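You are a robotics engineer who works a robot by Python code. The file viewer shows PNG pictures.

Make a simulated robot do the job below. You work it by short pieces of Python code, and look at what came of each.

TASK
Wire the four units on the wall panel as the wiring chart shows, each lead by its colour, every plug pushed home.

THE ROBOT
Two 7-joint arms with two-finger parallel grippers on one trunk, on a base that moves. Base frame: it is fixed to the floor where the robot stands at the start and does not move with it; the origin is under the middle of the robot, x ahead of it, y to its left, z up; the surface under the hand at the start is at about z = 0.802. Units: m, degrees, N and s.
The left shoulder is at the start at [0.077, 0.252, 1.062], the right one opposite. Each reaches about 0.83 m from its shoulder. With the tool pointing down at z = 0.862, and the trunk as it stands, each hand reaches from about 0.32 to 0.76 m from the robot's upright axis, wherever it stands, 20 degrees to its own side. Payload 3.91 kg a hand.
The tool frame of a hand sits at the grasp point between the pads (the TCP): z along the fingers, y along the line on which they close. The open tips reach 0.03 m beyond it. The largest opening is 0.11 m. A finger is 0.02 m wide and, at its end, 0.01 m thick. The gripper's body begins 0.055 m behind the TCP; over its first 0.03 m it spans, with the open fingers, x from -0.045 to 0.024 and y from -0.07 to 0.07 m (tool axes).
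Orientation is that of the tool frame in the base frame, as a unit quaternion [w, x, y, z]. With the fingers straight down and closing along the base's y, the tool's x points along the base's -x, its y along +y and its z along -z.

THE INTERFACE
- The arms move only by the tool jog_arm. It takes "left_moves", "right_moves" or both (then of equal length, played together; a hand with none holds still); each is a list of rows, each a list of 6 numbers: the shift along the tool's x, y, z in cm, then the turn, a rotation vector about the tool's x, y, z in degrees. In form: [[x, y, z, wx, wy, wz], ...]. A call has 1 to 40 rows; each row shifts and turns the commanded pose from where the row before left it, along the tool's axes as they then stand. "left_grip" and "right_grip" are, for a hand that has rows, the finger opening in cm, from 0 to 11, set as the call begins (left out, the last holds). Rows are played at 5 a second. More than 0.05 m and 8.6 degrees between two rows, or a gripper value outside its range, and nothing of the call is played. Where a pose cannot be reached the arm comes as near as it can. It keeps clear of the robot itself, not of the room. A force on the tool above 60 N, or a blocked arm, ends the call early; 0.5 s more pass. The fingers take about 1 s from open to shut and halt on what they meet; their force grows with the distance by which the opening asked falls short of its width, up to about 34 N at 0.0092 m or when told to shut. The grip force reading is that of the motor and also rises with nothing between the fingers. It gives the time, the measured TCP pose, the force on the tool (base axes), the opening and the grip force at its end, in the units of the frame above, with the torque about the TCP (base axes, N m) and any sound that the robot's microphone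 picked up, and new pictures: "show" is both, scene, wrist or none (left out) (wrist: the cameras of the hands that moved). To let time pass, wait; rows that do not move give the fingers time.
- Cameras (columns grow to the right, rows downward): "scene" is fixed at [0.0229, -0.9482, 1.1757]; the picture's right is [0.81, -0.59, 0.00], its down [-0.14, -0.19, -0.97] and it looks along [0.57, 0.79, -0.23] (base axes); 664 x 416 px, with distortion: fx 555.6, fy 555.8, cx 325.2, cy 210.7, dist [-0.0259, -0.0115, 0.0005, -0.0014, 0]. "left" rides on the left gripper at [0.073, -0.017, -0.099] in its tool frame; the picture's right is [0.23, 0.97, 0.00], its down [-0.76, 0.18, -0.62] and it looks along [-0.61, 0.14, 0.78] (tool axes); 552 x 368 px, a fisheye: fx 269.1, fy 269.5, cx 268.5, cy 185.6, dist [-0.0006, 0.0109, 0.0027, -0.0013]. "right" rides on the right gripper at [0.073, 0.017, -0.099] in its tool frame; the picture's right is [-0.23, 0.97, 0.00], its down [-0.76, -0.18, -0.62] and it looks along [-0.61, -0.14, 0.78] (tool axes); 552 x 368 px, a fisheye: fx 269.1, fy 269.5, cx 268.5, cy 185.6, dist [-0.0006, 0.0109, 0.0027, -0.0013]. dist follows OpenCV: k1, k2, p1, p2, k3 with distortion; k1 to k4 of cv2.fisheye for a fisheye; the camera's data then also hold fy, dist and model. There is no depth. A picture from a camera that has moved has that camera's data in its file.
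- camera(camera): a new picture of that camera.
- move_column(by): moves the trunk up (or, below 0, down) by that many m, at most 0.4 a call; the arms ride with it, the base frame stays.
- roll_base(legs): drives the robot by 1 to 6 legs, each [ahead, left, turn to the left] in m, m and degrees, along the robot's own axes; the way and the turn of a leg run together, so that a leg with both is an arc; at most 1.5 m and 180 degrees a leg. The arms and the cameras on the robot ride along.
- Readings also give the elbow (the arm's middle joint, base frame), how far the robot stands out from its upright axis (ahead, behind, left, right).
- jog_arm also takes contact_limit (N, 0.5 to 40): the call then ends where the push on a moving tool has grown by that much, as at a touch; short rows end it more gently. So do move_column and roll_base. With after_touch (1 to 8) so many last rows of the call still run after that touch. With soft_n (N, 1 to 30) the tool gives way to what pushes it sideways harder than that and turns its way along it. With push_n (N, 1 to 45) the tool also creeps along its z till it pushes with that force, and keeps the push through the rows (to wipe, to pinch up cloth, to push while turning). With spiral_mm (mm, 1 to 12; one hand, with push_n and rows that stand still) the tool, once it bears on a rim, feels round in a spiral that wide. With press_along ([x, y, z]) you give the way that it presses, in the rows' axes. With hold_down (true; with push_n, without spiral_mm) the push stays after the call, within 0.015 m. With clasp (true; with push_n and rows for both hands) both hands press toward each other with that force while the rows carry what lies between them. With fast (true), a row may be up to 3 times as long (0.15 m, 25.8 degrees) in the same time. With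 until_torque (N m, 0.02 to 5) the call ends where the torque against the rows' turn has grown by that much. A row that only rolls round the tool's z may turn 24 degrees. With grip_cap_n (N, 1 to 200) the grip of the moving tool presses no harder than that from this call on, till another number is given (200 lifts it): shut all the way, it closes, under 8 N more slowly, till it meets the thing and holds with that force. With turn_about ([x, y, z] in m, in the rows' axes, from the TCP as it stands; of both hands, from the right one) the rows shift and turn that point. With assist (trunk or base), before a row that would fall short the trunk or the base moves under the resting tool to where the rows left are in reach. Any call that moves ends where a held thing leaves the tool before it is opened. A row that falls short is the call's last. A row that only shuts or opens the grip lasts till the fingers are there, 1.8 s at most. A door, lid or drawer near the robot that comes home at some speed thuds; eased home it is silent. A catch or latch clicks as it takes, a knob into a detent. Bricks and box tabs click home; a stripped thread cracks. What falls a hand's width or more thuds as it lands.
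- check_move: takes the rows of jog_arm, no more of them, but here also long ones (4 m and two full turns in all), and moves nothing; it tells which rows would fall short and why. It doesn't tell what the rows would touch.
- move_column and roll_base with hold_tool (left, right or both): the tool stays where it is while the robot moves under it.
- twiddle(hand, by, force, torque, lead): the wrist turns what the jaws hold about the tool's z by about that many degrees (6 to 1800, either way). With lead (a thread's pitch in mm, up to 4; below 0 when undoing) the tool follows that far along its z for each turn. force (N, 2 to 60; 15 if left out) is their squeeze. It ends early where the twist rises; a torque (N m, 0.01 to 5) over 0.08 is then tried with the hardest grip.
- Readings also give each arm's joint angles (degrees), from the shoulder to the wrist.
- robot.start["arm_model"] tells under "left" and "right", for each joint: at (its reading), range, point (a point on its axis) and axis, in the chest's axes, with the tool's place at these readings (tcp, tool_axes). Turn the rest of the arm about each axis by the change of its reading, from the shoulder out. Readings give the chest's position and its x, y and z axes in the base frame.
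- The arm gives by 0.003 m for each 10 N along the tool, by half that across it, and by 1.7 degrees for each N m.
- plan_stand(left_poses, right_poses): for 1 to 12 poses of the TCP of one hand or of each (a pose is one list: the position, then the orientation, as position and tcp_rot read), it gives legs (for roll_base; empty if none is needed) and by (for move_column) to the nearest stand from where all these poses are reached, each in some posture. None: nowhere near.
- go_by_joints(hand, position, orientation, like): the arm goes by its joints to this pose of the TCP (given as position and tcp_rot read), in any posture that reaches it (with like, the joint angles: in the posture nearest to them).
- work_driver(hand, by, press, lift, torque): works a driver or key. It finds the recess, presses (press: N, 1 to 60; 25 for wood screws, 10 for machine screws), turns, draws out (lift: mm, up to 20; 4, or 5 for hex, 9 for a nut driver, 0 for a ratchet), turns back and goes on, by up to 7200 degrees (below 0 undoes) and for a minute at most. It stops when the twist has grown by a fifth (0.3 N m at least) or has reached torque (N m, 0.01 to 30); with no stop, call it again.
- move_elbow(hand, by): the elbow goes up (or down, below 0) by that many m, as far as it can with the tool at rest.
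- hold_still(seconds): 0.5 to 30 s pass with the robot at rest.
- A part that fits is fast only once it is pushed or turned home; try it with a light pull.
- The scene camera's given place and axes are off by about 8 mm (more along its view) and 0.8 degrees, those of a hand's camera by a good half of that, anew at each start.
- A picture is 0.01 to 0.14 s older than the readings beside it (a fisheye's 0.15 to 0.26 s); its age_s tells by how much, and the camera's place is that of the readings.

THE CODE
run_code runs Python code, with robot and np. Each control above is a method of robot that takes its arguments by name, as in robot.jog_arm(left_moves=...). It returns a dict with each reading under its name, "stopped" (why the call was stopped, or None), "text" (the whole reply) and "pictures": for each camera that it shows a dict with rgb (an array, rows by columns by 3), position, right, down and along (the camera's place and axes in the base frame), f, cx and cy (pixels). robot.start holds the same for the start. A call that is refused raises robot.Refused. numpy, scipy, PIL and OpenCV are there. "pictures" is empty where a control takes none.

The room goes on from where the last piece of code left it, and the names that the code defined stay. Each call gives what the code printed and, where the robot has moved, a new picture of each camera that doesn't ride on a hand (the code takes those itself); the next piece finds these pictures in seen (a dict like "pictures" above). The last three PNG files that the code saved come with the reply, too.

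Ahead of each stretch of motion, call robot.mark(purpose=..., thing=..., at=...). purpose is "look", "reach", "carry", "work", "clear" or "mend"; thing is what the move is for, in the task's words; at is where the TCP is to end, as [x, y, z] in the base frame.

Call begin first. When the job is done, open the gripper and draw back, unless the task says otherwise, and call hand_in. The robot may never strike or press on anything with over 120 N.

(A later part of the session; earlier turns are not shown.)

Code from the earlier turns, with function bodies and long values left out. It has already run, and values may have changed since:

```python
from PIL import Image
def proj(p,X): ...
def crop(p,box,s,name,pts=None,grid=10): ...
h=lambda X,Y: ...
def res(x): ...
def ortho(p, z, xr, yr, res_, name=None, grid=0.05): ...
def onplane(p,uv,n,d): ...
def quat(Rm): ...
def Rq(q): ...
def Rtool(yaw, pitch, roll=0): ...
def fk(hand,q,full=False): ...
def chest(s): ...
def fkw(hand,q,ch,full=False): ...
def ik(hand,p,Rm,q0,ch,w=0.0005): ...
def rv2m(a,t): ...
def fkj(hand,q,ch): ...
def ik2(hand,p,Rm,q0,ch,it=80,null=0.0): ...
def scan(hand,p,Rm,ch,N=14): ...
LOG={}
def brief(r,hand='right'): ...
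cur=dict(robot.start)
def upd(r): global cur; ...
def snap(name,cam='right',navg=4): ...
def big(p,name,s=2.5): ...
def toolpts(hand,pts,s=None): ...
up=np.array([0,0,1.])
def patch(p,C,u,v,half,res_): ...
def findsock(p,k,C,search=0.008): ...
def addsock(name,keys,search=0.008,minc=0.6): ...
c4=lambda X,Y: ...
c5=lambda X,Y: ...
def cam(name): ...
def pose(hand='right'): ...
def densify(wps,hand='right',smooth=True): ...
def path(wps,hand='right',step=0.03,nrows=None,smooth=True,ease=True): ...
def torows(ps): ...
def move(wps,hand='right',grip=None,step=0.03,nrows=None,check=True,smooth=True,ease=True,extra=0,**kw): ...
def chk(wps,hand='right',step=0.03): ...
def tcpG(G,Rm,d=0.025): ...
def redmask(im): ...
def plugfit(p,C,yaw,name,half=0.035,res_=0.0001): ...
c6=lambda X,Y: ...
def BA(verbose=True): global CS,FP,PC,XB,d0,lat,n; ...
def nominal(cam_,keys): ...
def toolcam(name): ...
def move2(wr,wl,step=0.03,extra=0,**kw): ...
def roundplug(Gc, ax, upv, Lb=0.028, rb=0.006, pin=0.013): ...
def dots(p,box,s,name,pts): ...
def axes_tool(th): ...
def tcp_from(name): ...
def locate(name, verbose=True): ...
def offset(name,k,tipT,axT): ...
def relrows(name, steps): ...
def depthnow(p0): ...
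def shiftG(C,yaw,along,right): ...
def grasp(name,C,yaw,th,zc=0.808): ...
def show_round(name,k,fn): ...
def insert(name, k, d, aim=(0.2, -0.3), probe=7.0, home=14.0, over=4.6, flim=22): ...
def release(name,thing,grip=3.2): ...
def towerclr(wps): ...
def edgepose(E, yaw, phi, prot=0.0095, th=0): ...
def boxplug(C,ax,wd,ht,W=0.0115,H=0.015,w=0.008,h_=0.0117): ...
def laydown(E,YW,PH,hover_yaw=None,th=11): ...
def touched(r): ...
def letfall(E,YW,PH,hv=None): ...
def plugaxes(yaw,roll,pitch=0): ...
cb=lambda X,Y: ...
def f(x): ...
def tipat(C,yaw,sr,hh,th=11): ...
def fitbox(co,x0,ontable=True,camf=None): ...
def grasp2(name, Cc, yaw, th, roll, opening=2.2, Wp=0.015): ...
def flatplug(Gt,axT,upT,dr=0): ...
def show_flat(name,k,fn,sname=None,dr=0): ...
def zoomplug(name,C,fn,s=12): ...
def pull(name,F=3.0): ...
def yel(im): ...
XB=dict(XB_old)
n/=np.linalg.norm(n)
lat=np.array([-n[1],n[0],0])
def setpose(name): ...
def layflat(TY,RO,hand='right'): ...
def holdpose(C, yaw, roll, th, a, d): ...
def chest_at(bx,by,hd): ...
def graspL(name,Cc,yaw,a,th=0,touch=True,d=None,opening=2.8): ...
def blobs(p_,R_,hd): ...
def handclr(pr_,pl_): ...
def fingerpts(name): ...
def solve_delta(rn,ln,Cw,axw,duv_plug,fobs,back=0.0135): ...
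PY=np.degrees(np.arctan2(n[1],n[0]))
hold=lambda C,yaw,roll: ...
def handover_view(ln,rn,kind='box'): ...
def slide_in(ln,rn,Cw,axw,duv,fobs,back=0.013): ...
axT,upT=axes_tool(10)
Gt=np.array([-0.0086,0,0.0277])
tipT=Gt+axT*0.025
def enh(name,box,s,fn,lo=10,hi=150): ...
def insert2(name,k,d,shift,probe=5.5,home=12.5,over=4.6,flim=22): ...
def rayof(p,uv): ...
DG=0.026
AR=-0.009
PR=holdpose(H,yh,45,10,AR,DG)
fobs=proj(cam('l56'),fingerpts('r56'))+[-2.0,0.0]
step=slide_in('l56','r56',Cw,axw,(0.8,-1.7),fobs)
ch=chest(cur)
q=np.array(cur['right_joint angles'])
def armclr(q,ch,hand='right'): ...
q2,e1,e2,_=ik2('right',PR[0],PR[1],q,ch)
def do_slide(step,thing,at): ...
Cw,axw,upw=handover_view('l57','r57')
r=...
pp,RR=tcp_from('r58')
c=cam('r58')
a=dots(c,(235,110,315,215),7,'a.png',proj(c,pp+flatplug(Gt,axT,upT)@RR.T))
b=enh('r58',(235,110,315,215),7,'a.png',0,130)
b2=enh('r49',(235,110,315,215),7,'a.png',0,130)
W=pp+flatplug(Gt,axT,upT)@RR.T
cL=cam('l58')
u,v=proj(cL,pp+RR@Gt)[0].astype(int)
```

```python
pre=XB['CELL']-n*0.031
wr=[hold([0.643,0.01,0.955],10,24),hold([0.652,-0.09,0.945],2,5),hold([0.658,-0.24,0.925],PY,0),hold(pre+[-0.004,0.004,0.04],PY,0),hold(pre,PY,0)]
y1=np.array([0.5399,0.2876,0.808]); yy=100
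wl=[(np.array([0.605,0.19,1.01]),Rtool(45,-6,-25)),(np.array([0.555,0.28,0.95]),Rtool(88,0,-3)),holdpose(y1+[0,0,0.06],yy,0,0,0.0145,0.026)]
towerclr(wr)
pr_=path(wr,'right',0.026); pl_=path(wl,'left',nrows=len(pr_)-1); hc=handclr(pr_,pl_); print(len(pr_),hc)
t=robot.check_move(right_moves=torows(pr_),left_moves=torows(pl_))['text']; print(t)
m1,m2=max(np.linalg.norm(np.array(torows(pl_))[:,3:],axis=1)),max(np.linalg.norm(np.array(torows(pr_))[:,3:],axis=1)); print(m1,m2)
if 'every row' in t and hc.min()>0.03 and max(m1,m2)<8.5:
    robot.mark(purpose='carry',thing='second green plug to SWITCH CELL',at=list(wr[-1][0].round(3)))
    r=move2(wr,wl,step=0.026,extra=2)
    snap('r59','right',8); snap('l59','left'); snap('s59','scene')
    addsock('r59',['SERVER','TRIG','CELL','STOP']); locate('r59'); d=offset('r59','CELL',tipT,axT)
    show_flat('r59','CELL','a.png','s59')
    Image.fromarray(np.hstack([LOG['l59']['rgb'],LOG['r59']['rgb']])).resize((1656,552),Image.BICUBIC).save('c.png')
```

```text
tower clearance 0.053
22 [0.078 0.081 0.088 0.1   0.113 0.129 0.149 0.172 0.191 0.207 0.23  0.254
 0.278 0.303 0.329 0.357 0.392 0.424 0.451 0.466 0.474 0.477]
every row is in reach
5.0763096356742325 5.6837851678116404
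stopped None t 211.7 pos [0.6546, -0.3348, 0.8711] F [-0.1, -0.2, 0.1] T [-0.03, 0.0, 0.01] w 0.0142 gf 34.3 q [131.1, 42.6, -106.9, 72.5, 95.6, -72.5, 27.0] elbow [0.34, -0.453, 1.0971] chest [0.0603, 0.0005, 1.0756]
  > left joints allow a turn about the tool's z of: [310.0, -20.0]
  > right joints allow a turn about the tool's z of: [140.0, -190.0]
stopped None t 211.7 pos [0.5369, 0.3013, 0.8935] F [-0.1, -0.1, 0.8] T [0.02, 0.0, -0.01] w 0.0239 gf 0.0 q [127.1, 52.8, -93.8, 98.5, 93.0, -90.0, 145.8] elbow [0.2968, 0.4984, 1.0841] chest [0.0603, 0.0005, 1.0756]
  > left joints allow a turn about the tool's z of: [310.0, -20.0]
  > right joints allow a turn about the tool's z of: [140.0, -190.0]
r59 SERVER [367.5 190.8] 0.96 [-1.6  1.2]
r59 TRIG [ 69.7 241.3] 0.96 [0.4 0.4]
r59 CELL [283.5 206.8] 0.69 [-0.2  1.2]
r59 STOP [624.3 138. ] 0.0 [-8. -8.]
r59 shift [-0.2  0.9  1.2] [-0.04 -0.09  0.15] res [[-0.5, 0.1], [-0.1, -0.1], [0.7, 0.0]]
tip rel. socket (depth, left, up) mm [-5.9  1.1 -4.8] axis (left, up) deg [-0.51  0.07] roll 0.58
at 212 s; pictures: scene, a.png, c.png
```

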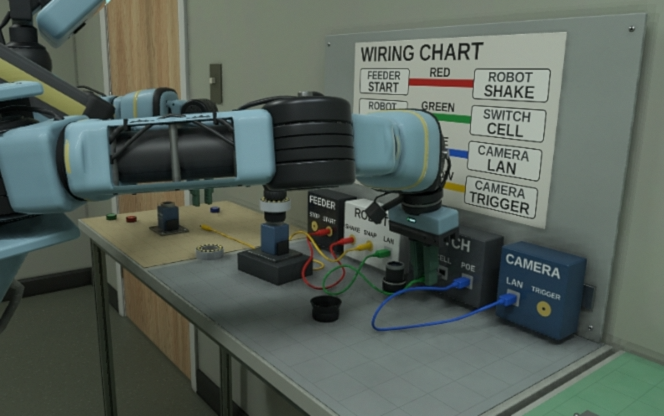

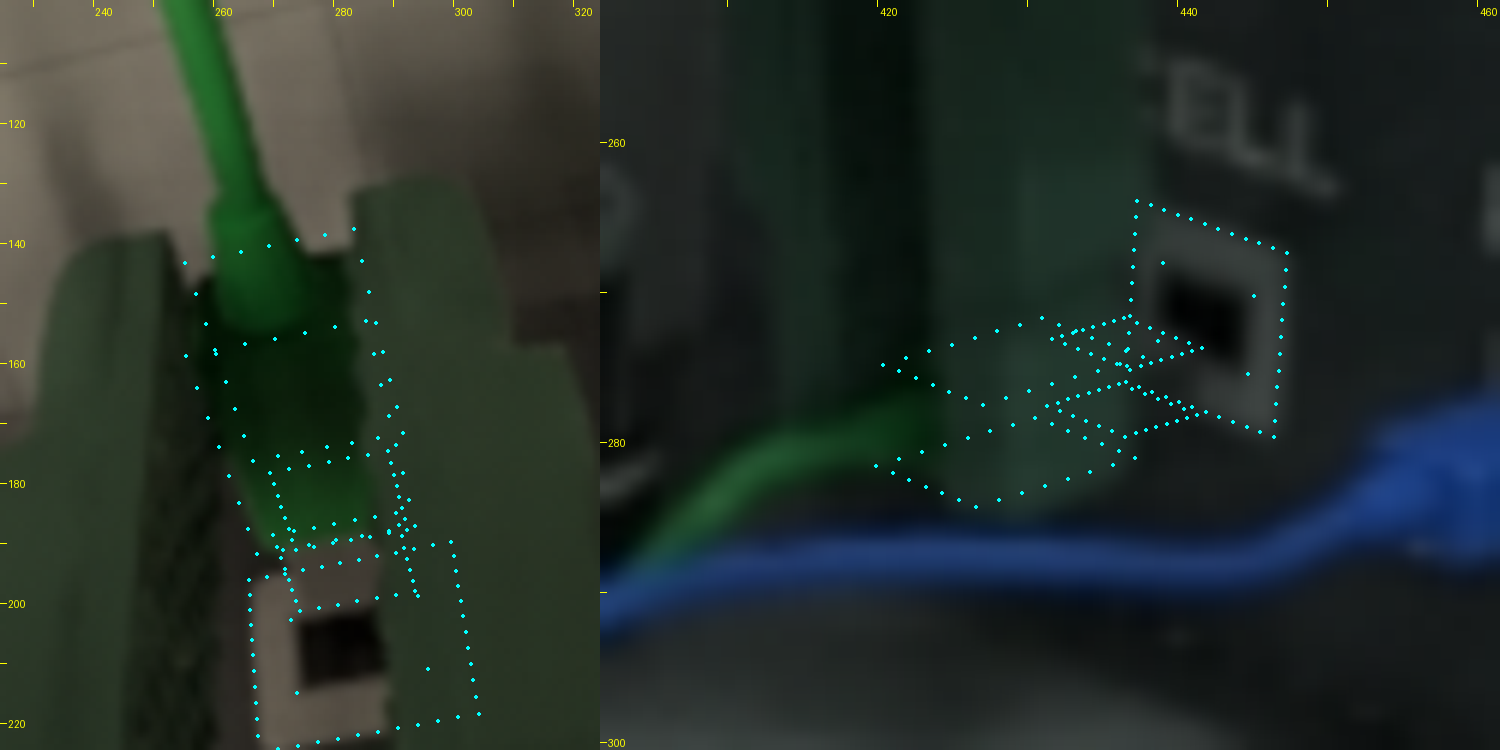

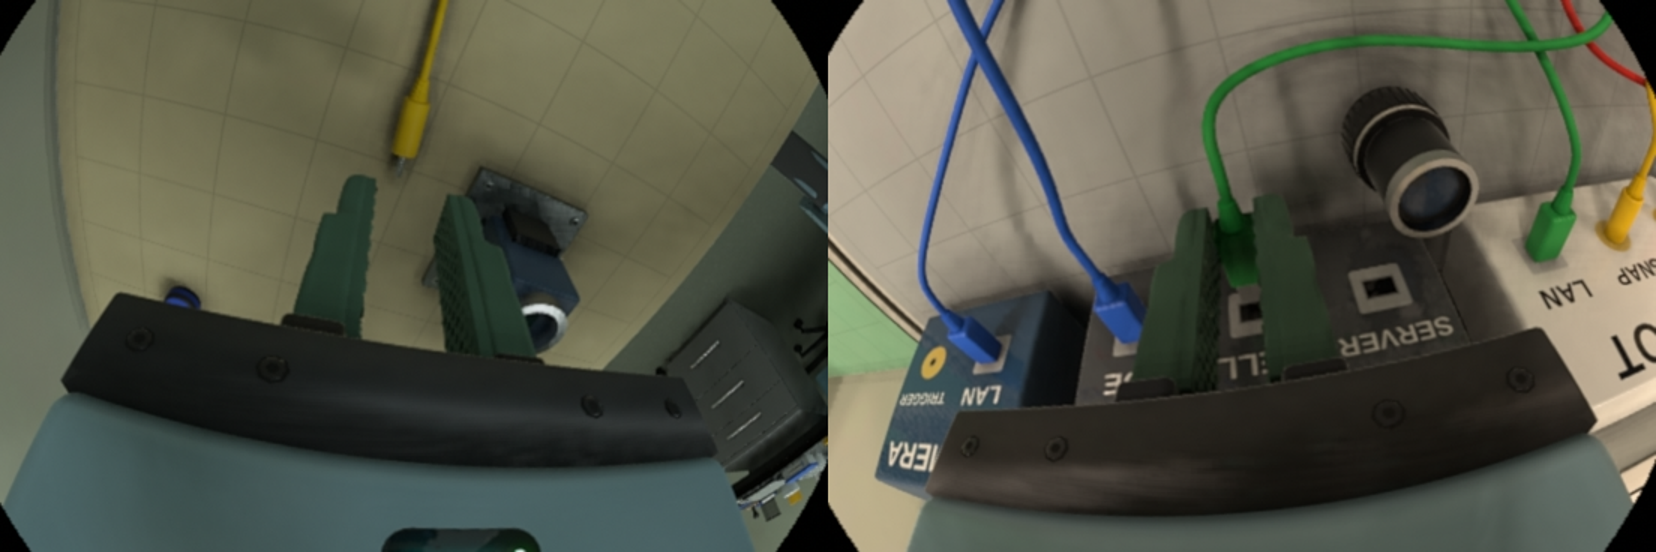

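```python
dep,le,u=d@n*1000,d@lat*1000,d[2]*1000
robot.mark(purpose='work',thing='push plug into CELL',at=list((pose()[0]+n*0.018+up*0.004).round(3)))
r=upd(robot.jog_arm(right_moves=relrows('r59',[(1.2,(-0.4-le)*0.6,(-0.2-u)*0.6),(-dep-2.3-1.2,(-0.4-le)*0.4,(-0.2-u)*0.4)])+[[0]*6]*2)); brief(r)
snap('r60','right',12); snap('s60','scene',8)
addsock('r60',['SERVER','TRIG']); locate('r60'); d=offset('r60','CELL',tipT,axT)
a=enh('r60',(255,175,305,225),12,'a.png'); b=enh('r59',(255,175,305,225),12,'a.png'); b2=enh('r50',(255,175,305,225),12,'a.png')
Image.fromarray(np.hstack([np.array(a),np.array(b),np.array(b2)])).save('a.png')
for nm in('r60','r59'): print(proj(cam(nm),[XB['CELL']+lat*a+up*b for a in(-.0067,.0067) for b in (-.0043,.0043)]).round(1).tolist())
show_flat('r60','CELL','b.png','s60')
```

```text
stopped None t 212.6 pos [0.6585, -0.3352, 0.8773] F [-0.3, 0.1, 0.2] T [-0.01, 0.01, 0.02] w 0.0142 gf 34.0 q [131.3, 42.1, -106.5, 71.2, 95.9, -73.1, 26.1] elbow [0.3392, -0.4541, 1.0979] chest [0.0603, 0.0005, 1.0756]
  > right joints allow a turn about the tool's z of: [150.0, -190.0]
r60 SERVER [366.7 180.5] 0.97 [-2.2 -0.2]
r60 TRIG [ 68.7 234.3] 0.96 [-0.6 -0.2]
r60 shift [-1.6  0.2  1.5] [-0.01 -0.03  0.  ] res [[-0.1, 0.0], [0.0, -0.0]]
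tip rel. socket (depth, left, up) mm [-2.2 -0.   0.2] axis (left, up) deg [-0.35  0.04] roll 0.72
[[273.1, 193.2], [274.0, 204.0], [294.2, 189.1], [295.8, 200.0]]
[[273.1, 203.3], [274.0, 214.5], [294.2, 199.3], [295.8, 210.5]]
at 213 s; pictures: scene, a.png, b.png
```

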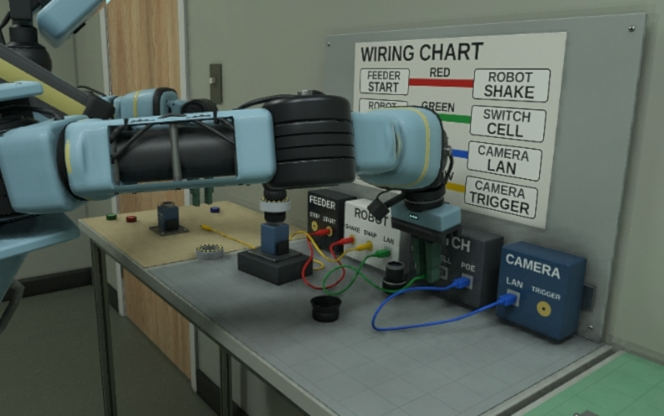

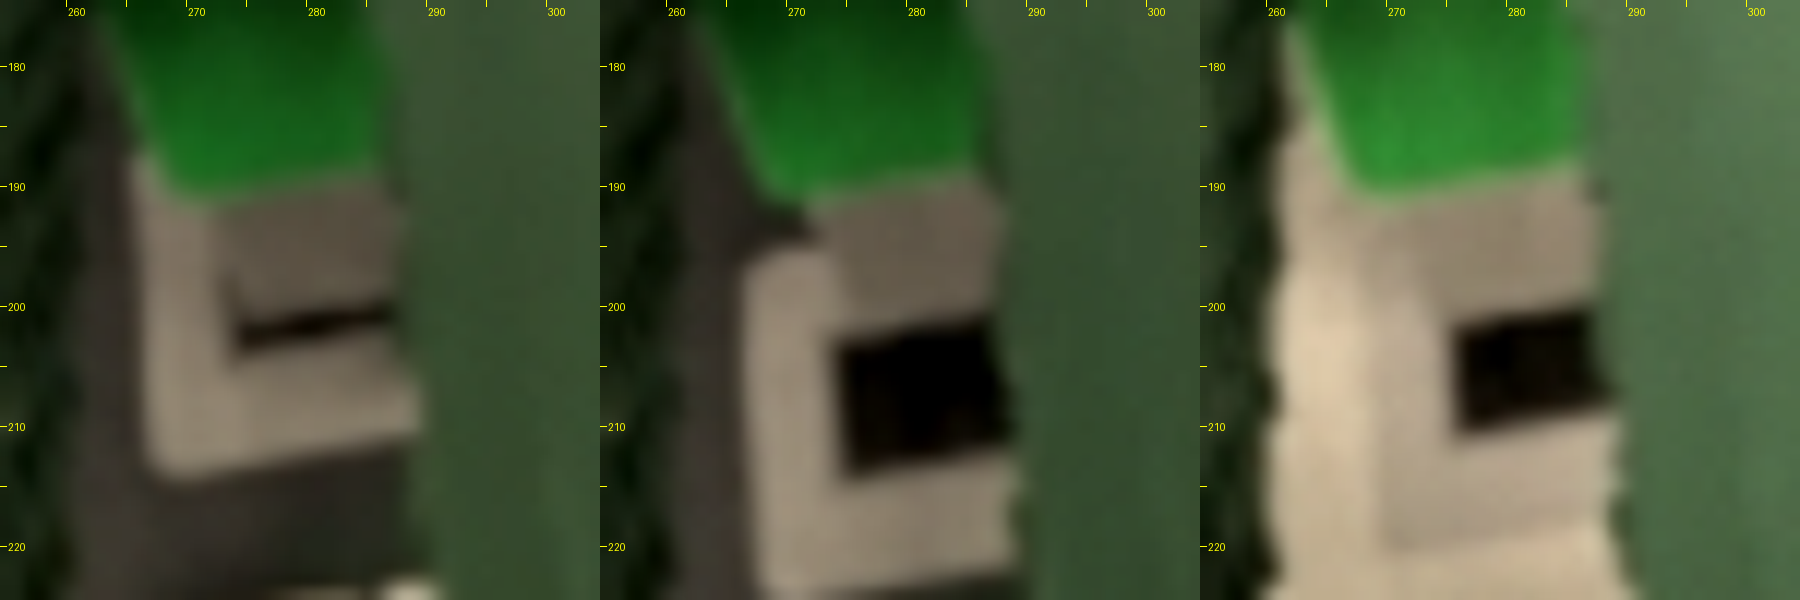

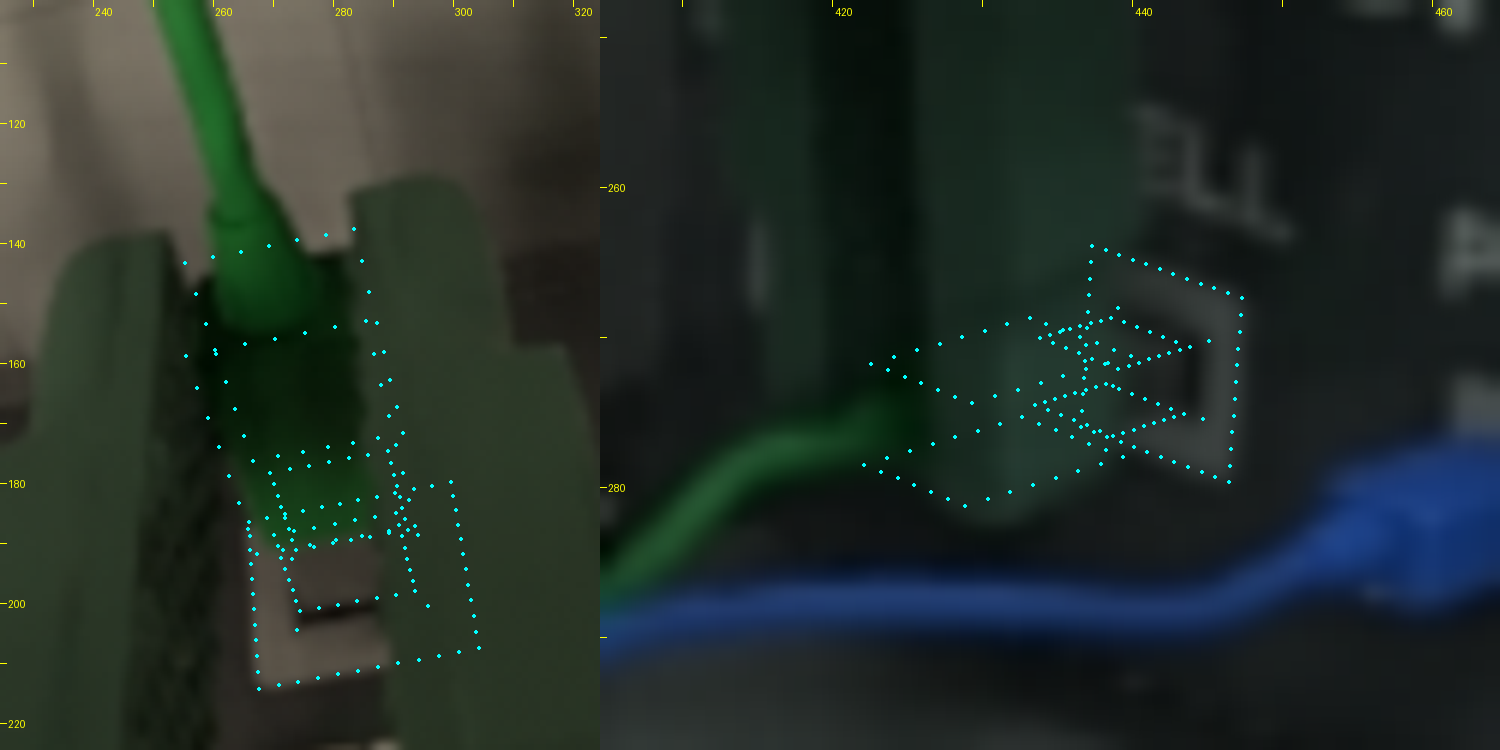

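```python
r=insert('r60','CELL',d,aim=(-0.5,-0.3),probe=5.5,home=12.5)
if r and 'heard' in r['text']:
    pull('r60')
snap('r61','right'); addsock('r61',['SERVER','TRIG']); locate('r61'); d=offset('r61','CELL',tipT,axT); show_flat('r61','CELL','a.png')
snap('l61','left',8); plugfit(cam('l61'),y1,yy,'b.png'); snap('s61','scene',8); crop(LOG['s61'],(220,190,470,350),5,'c.png')
```

```text
stopped None t 214.2 pos [0.6656, -0.3368, 0.8776] F [-3.0, 0.7, -0.4] T [-0.02, 0.09, 0.03] w 0.0142 gf 33.4 q [132.3, 40.2, -109.0, 68.3, 98.1, -72.5, 24.5] elbow [0.3448, -0.4442, 1.1023] chest [0.0603, 0.0005, 1.0754]
  > right joints allow a turn about the tool's z of: [150.0, -190.0]
[ 7.  -1.9  0.3] expected 7.719803527761567
stopped None t 216.2 pos [0.6717, -0.3352, 0.8789] F [-15.1, -0.3, -0.2] T [-0.01, 0.29, 0.01] w 0.0142 gf 34.0 q [131.4, 38.2, -108.3, 64.5, 98.8, -73.5, 22.7] elbow [0.355, -0.4369, 1.1011] chest [0.0585, 0.0003, 1.0752]
  > right joints allow a turn about the tool's z of: [150.0, -190.0]
  > heard: snap
[13.2 -0.6  1.6] expected 14.719803527761567
stopped None t 217.5 pos [0.6727, -0.3356, 0.8768] F [6.0, 1.2, -0.2] T [0.03, -0.09, -0.02] w 0.0142 gf 33.9 q [131.7, 39.6, -108.3, 67.1, 97.6, -72.2, 24.2] elbow [0.35, -0.4426, 1.0998] chest [0.0611, 0.0012, 1.0763]
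  > right joints allow a turn about the tool's z of: [150.0, -190.0]
r61 SERVER [369.1 165.7] 0.97 [-1.  -0.6]
r61 TRIG [ 59.2 224.8] 0.96 [-1. -1.]
r61 shift [-0.8 -0.3  0.7] [ 0.03 -0.02  0.05] res [[-0.0, 0.0], [0.0, -0.1]]
tip rel. socket (depth, left, up) mm [11.3 -0.7  0. ] axis (left, up) deg [-0.31  0.41] roll 0.36
at 218 s; pictures: scene, a.png, b.png, c.png
```

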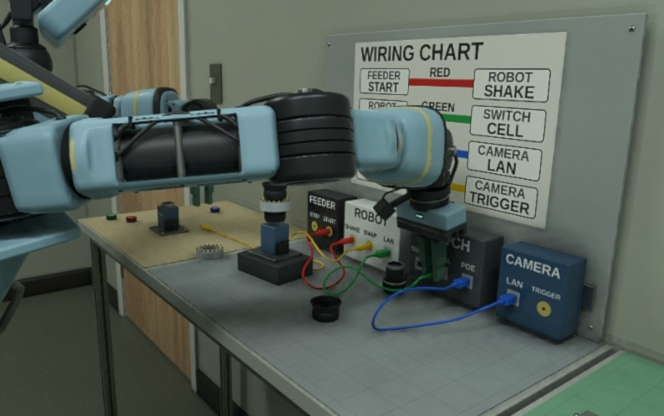

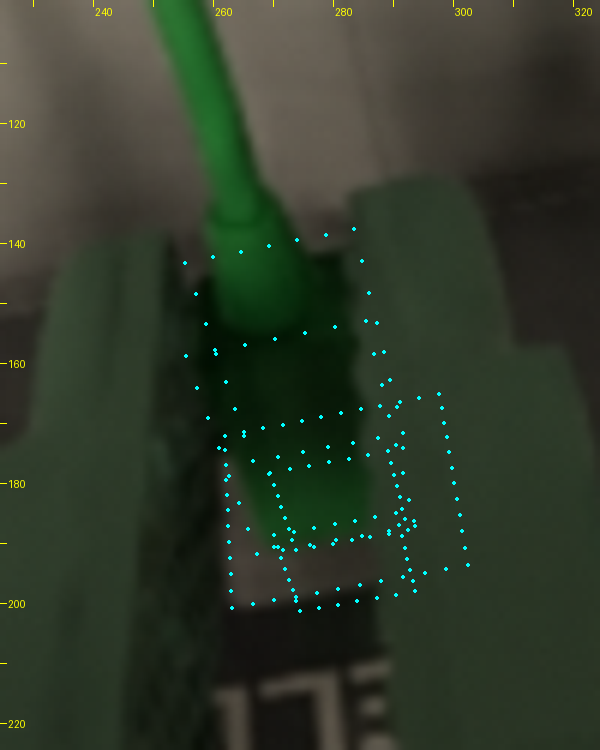

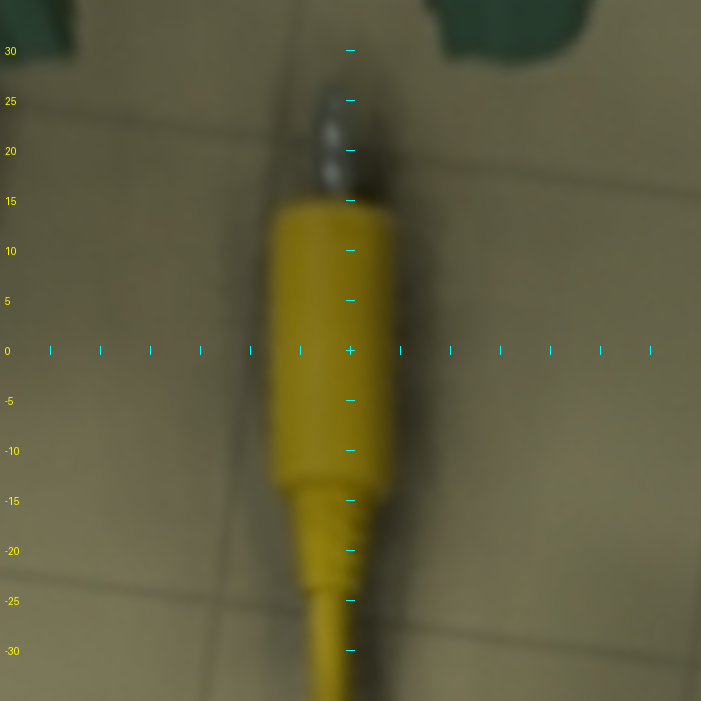

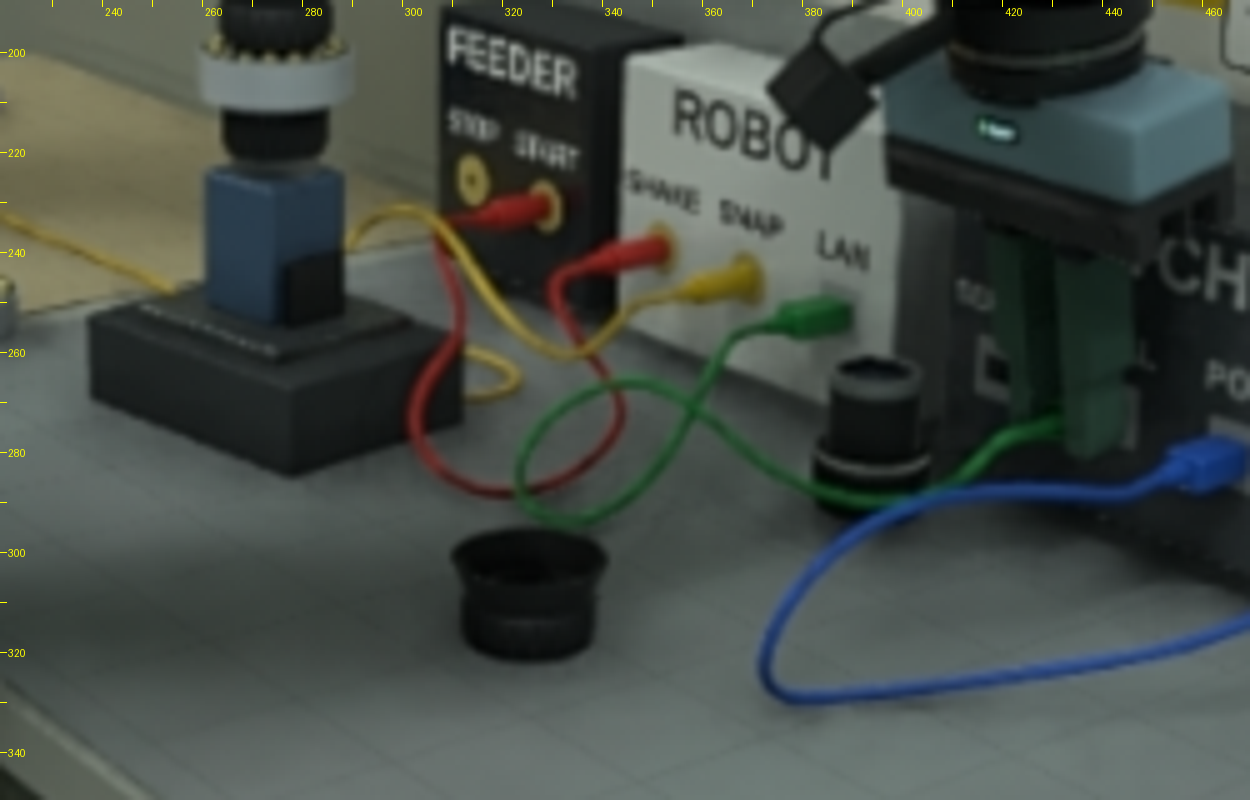

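```python
y1=shiftG(y1,yy,-0.3,-1.8); thL=0; AL=0.0145; DL=0.0255; axL,upL=axes_tool(thL)
release('r61','green plug in SWITCH CELL',grip=2.7)
setpose('l61')
pr,Rr=pose()
wr=[(pr+[-0.004,0,0.04],Rr),hold([0.657,-0.28,0.945],2,0),hold([0.652,-0.17,0.96],3,5)]
wl=[holdpose(y1+[0,0,0.022],yy,0,thL,AL,DL)]
towerclr(wr)
robot.mark(purpose='reach',thing='last yellow plug',at=list(holdpose(y1,yy,0,thL,AL,DL)[0].round(3)))
r=move2(wr,wl,extra=2,left_grip=2.5)
snap('l62','left',8); snap('r62','right')
plugfit(cam('l62'),y1,yy,'b.png'); big(LOG['r62'],'a.png',2)
print(pose('left')[0],tcp_from('l62')[0])
```

```text
stopped None t 218.2 pos [0.6709, -0.3353, 0.8766] F [0.1, 0.5, 0.3] T [0.0, 0.02, -0.02] w 0.0269 gf 0.1 q [131.6, 39.6, -108.1, 66.7, 98.0, -72.5, 23.8] elbow [0.347, -0.4417, 1.1031] chest [0.0599, 0.0003, 1.0753]
  > right joints allow a turn about the tool's z of: [150.0, -190.0]
tower clearance 0.092
stopped None t 220.8 pos [0.6367, -0.1732, 0.9859] F [0.5, 0.0, -0.6] T [0.01, 0.03, 0.0] w 0.0269 gf 0.1 q [140.8, 28.9, -102.4, 75.5, 103.4, -80.4, 42.4] elbow [0.3685, -0.3866, 1.1573] chest [0.0602, -0.0001, 1.0765]
  > left joints allow a turn about the tool's z of: [310.0, -20.0]
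  > right joints allow a turn about the tool's z of: [130.0, -210.0]
stopped None t 220.8 pos [0.5377, 0.3029, 0.8565] F [-0.6, 0.4, 0.0] T [0.0, -0.01, 0.0] w 0.0253 gf 0.1 q [123.6, 53.1, -95.7, 98.4, 90.3, -85.3, 145.4] elbow [0.3027, 0.5009, 1.071] chest [0.0602, -0.0001, 1.0765]
  > left joints allow a turn about the tool's z of: [310.0, -20.0]
  > right joints allow a turn about the tool's z of: [130.0, -210.0]
[0.5377 0.3029 0.8565] [0.5379 0.3033 0.8556]
at 221 s; pictures: scene, b.png, a.png
```

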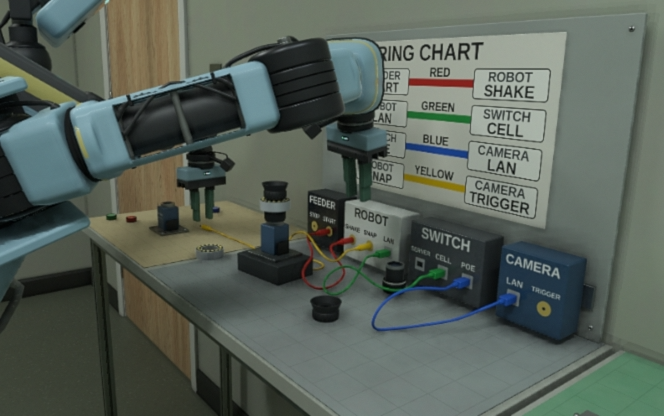

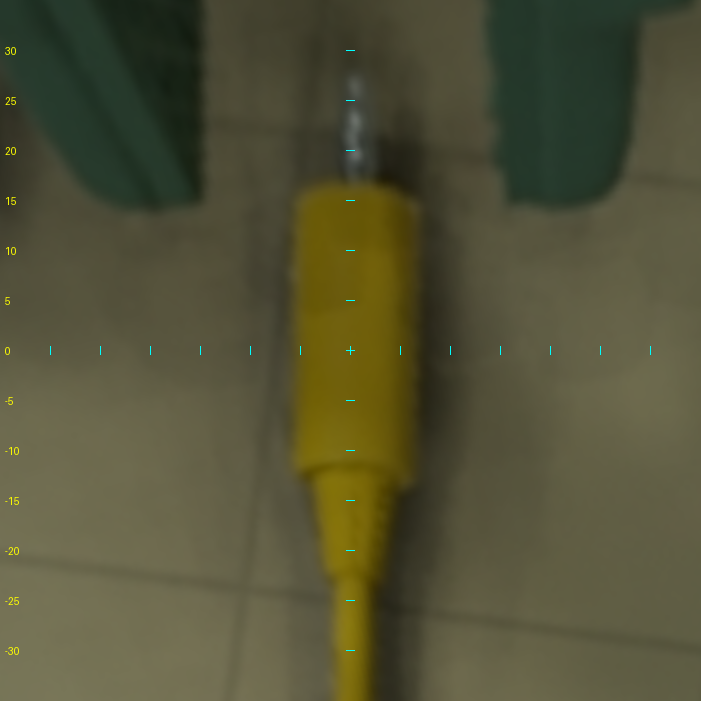

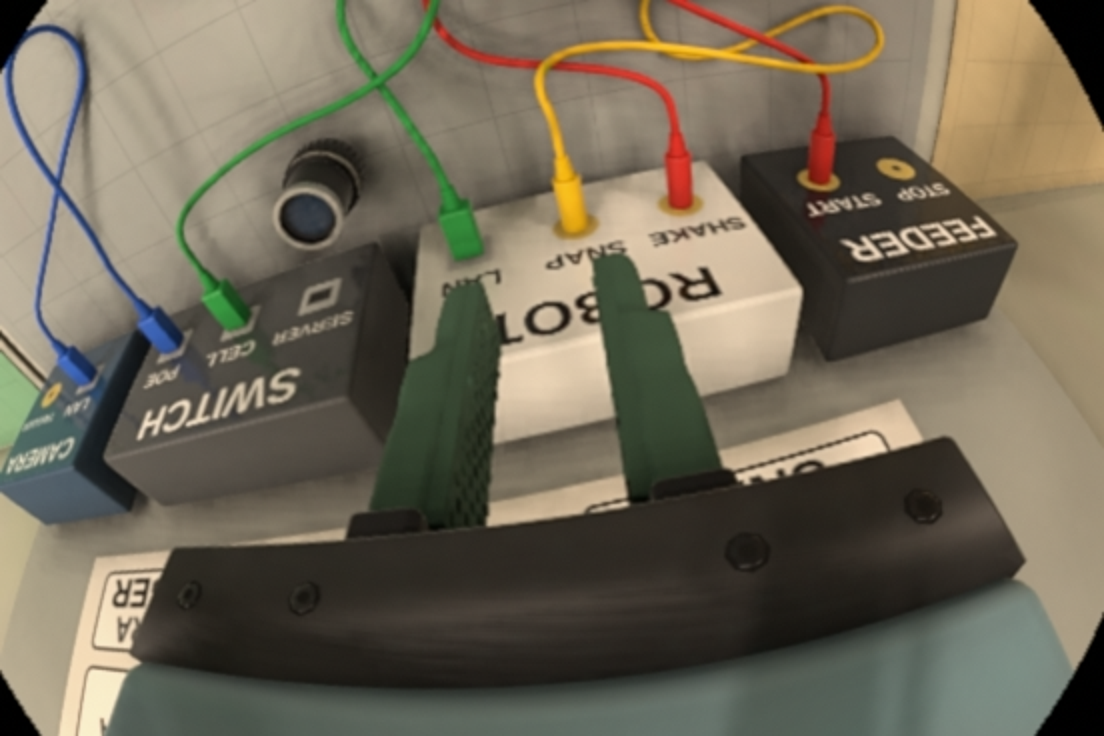

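```python
y1=shiftG(y1,yy,0.9,0.6)
DL=graspL('l62',y1,yy,a=AL,th=thL,touch=False,d=DL,opening=2.5)
GL=np.array([0,0,DL])-axL*AL
snap('l63','left',8)
pp,RR=tcp_from('l63'); c=cam('l63'); print(pp,pose('left')[0], pp+RR@GL, y1)
W=roundplug(pp+RR@GL,RR@axL,RR@upL,Lb=0.027,pin=0.0135)
u,v=proj(c,pp+RR@GL)[0].astype(int)
dots(c,(u-50,v-60,u+50,v+60),7,'b.png',proj(c,W))
```

```text
stopped None t 222.0 pos [0.5364, 0.3016, 0.8338] F [-0.4, 0.0, -0.2] T [0.02, -0.03, 0.0] w 0.0253 gf 0.0 q [121.2, 53.0, -96.2, 98.6, 88.4, -83.1, 145.9] elbow [0.3028, 0.5011, 1.0628] chest [0.0602, 0.0, 1.0765]
  > left joints allow a turn about the tool's z of: [310.0, -20.0]
err mm [ 0.3 -0.7  0.3] deg [-0.22 -0.26  0.14]
stopped None t 222.9 pos [0.5364, 0.3015, 0.8337] F [0.2, 0.4, -0.4] T [-0.02, 0.01, 0.01] w 0.011 gf 34.0 q [121.2, 53.0, -96.2, 98.6, 88.4, -83.1, 145.9] elbow [0.3028, 0.5011, 1.0628] chest [0.0602, 0.0, 1.0765]
  > left joints allow a turn about the tool's z of: [310.0, -20.0]
[0.5339 0.3016 0.8339] [0.5364 0.3015 0.8337] [0.5365 0.2873 0.8084] [0.5386 0.288  0.808 ]
at 223 s; pictures: scene, b.png
```

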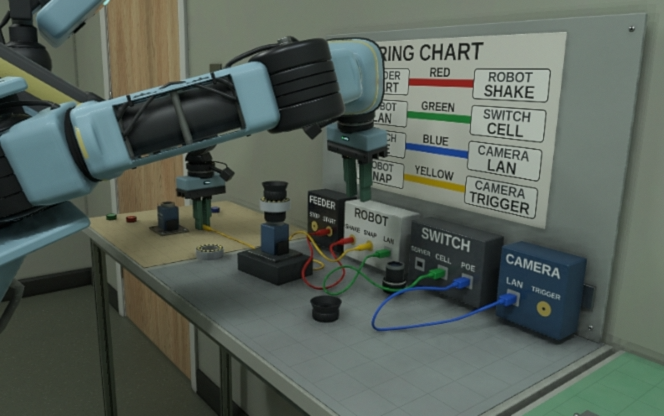

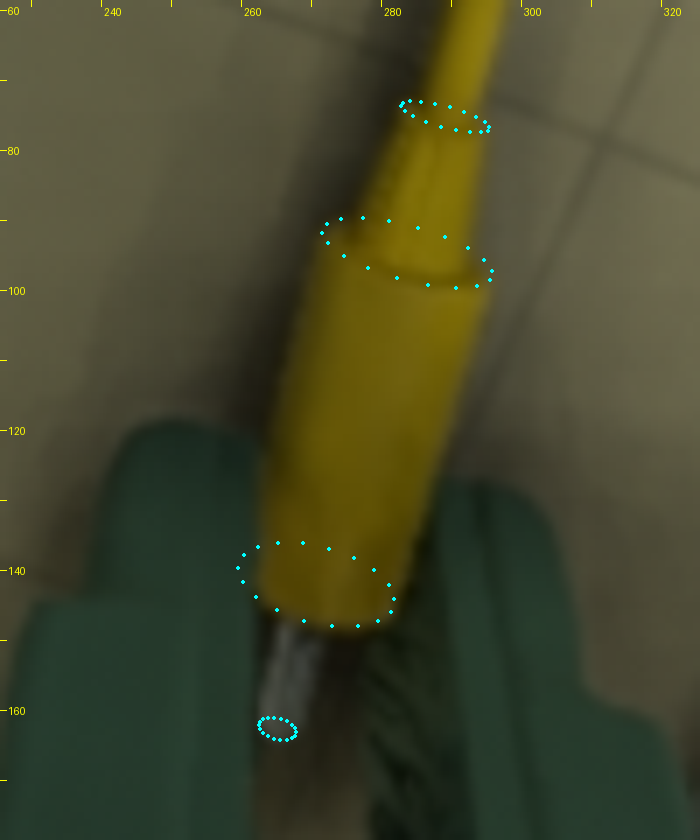

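```python
H=np.array([0.61,0.105,0.96]); yh=20; DG=0.024; AR=-0.009
PL=holdpose(H,yh,-49,thL,AL,DL); PR=holdpose(H,yh,45,10,AR,DG); PRpre=(PR[0]-PR[1][:,2]*0.04,PR[1])
wl=[holdpose(y1+[0.004,-0.012,0.05],yy-4,-3,thL,AL,DL),holdpose([0.575,0.20,0.93],62,-22,thL,AL,DL),PL]
wr=[holdpose([0.643,-0.04,0.985],10,22,10,AR,DG),PRpre]
towerclr(wr)
N=15; pr_=path(wr,'right',nrows=N); pl_=path(wl,'left',nrows=N); hc=handclr(pr_+[PR],pl_+[PL]); print(hc)
t=robot.check_move(right_moves=torows(pr_+[PR]),left_moves=torows(pl_+[PL]))['text']; print(t)
m1,m2=max(np.linalg.norm(np.array(torows(pl_))[:,3:],axis=1)),max(np.linalg.norm(np.array(torows(pr_))[:,3:],axis=1)); print(m1,m2)
if 'every row' in t and hc.min()>0.03 and max(m1,m2)<8.5:
    robot.mark(purpose='carry',thing='last yellow plug to the right hand',at=list(PL[0].round(3)))
    r=upd(robot.jog_arm(right_moves=torows(pr_)+[[0]*6]*2,left_moves=torows(pl_)+[[0]*6]*2)); brief(r); brief(r,'left')
    snap('l64','left'); snap('r64','right')
    Cw,axw,upw=handover_view('l64','r64','round')
    Image.fromarray(np.hstack([LOG['l64']['rgb'],LOG['r64']['rgb']])).resize((1656,552),Image.BICUBIC).save('c.png')
```

```text
tower clearance 0.05
[0.339 0.326 0.301 0.276 0.251 0.228 0.206 0.188 0.175 0.166 0.157 0.136
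 0.115 0.095 0.082 0.076 0.045]
every row is in reach
7.528354994766437 4.005981465792636
stopped None t 226.4 pos [0.6078, 0.0582, 1.0043] F [0.5, 0.6, 0.0] T [-0.03, -0.03, 0.0] w 0.0269 gf 0.0 q [125.3, 12.2, -82.0, 62.6, 122.6, -67.4, 30.8] elbow [0.4082, -0.2909, 1.0887] chest [0.06, -0.0006, 1.0765]
  > left joints allow a turn about the tool's z of: [230.0, -140.0]
  > right joints allow a turn about the tool's z of: [160.0, -200.0]
stopped None t 226.4 pos [0.6153, 0.1293, 0.9766] F [-0.3, 0.5, -0.3] T [-0.01, -0.04, -0.01] w 0.0111 gf 33.8 q [115.5, 43.7, -74.3, 90.9, 107.0, -56.6, 61.7] elbow [0.3382, 0.4608, 1.043] chest [0.06, -0.0006, 1.0765]
  > left joints allow a turn about the tool's z of: [230.0, -140.0]
  > right joints allow a turn about the tool's z of: [160.0, -200.0]
plug [0.6092 0.1063 0.9582] axis [ 0.9388  0.3443 -0.002 ] finger px [[224.4, 57.6], [212.7, 90.2], [209.3, 71.0], [196.7, 110.3]] plug rear px [[267.5 112.5]]
at 226 s; pictures: scene, a.png, b.png, c.png
```

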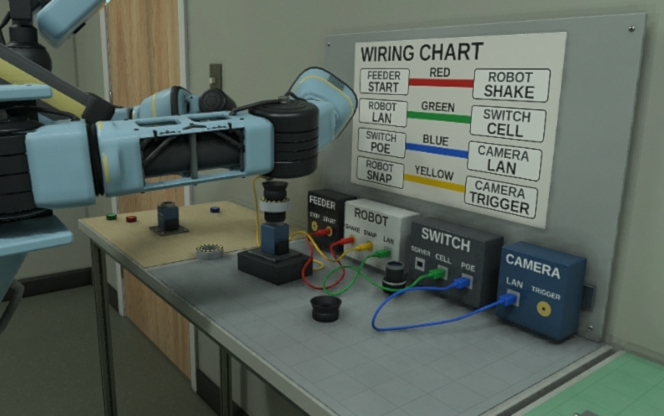

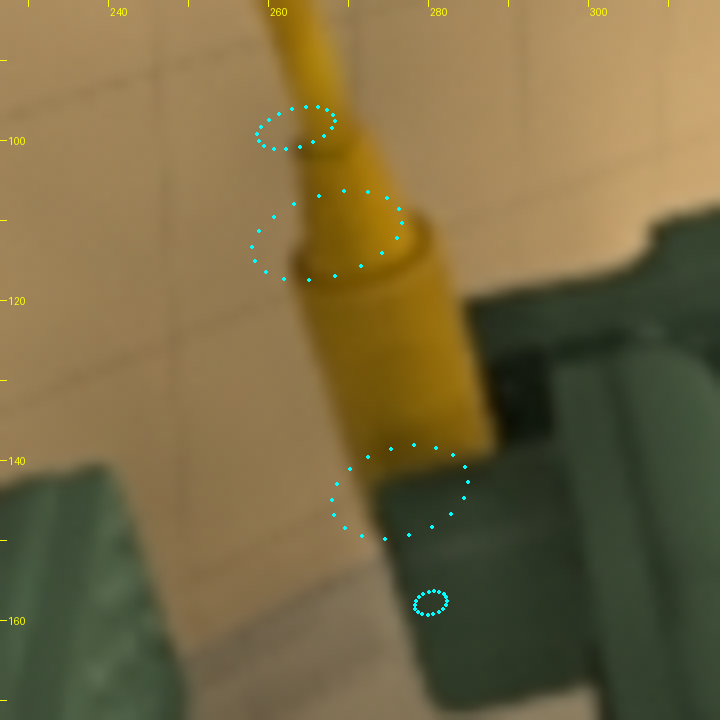

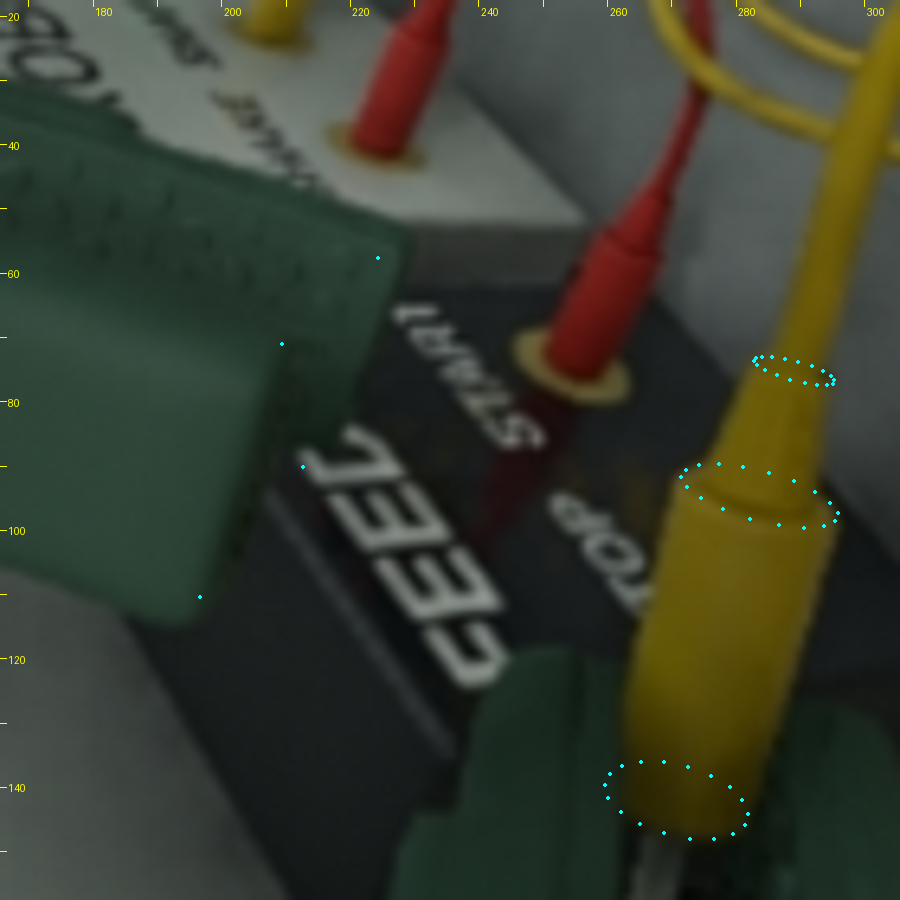

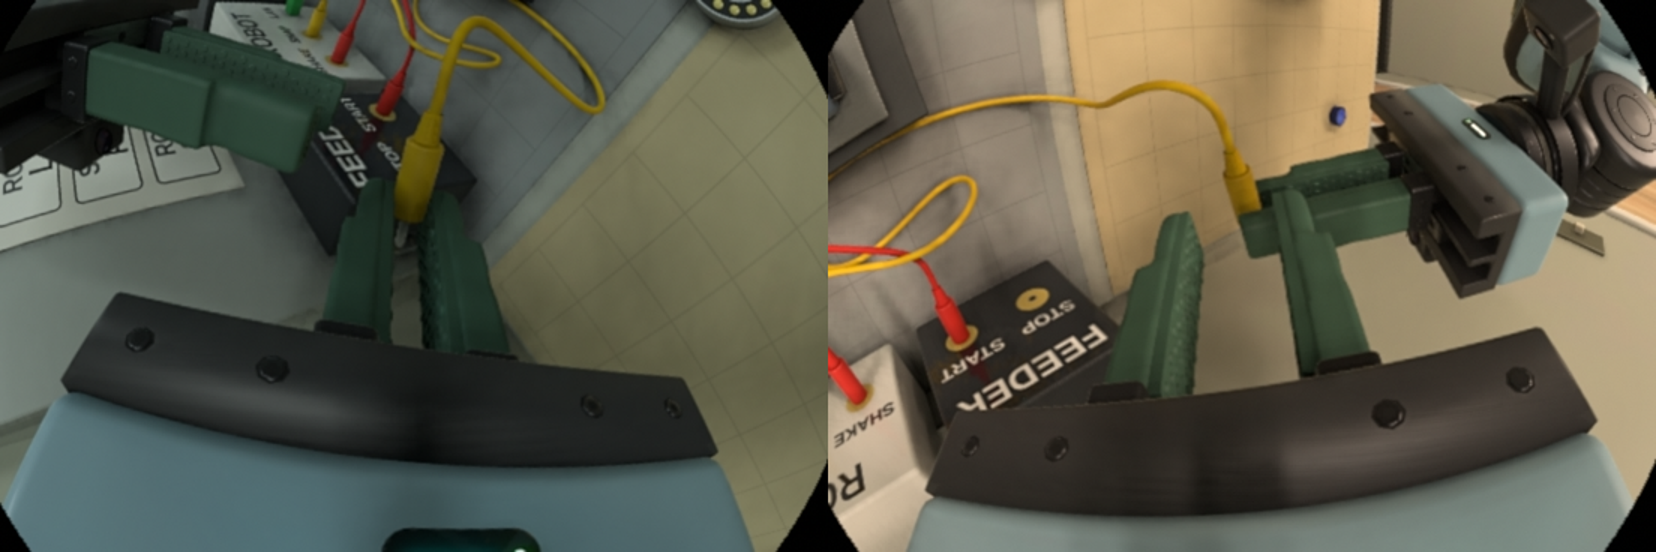

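```python
fobs=proj(cam('l64'),fingerpts('r64'))+np.array([[3.6,-2.8],[3.6,-2.8],[3.6,-2.0],[3.4,-1.8]])
step=slide_in('l64','r64',Cw,axw,(4.3,1.3),fobs,back=0.0135)
r=do_slide(step,'last yellow plug in the left hand',PR[0])
snap('l65','left'); snap('r65','right')
Cw,axw,upw=handover_view('l65','r65','round')
Gt=np.array([0,0,DG])-axT*AR; tipT=Gt+axT*0.027
pp,RR=tcp_from('r65'); print('plug in right tool',(RR.T@(Cw-pp)*1000).round(1),'want',(Gt*1000).round(1))
c=cam('r65'); dots(c,(225,100,325,225),7,'c.png',proj(c,roundplug(pp+RR@Gt,RR@axT,RR@upT,Lb=0.027,pin=0.0135)))
```

```text
right hand is off by (its tool axes, mm) [ 0.9 -2.4  0.9] [-0.4 -0.3 -0.4  0.9 -0.5  0.6  0.6 -0.6  0.5 -1.2]
step mm [ 2.2  1.9 40.3] axis in right tool [-0.985  0.006  0.174] want [-0.985  0.     0.174]
stopped None t 228.6 pos [0.602, 0.0867, 0.9774] F [-0.8, 0.6, 0.3] T [0.01, 0.04, -0.01] w 0.0269 gf 0.0 q [122.9, 9.1, -83.8, 62.1, 121.2, -63.6, 31.2] elbow [0.4077, -0.2742, 1.0774] chest [0.0594, -0.0003, 1.0788]
  > right joints allow a turn about the tool's z of: [160.0, -200.0]
plug [0.6092 0.1062 0.9582] axis [ 0.9387  0.3449 -0.0023] finger px [[297.7, 82.1], [282.1, 113.2], [299.7, 101.1], [280.5, 138.0]] plug rear px [[266.2 149.9]]
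plug in right tool [-8.8 -1.8 26.9] want [-8.9  0.  25.6]
at 229 s; pictures: scene, a.png, b.png, c.png
```

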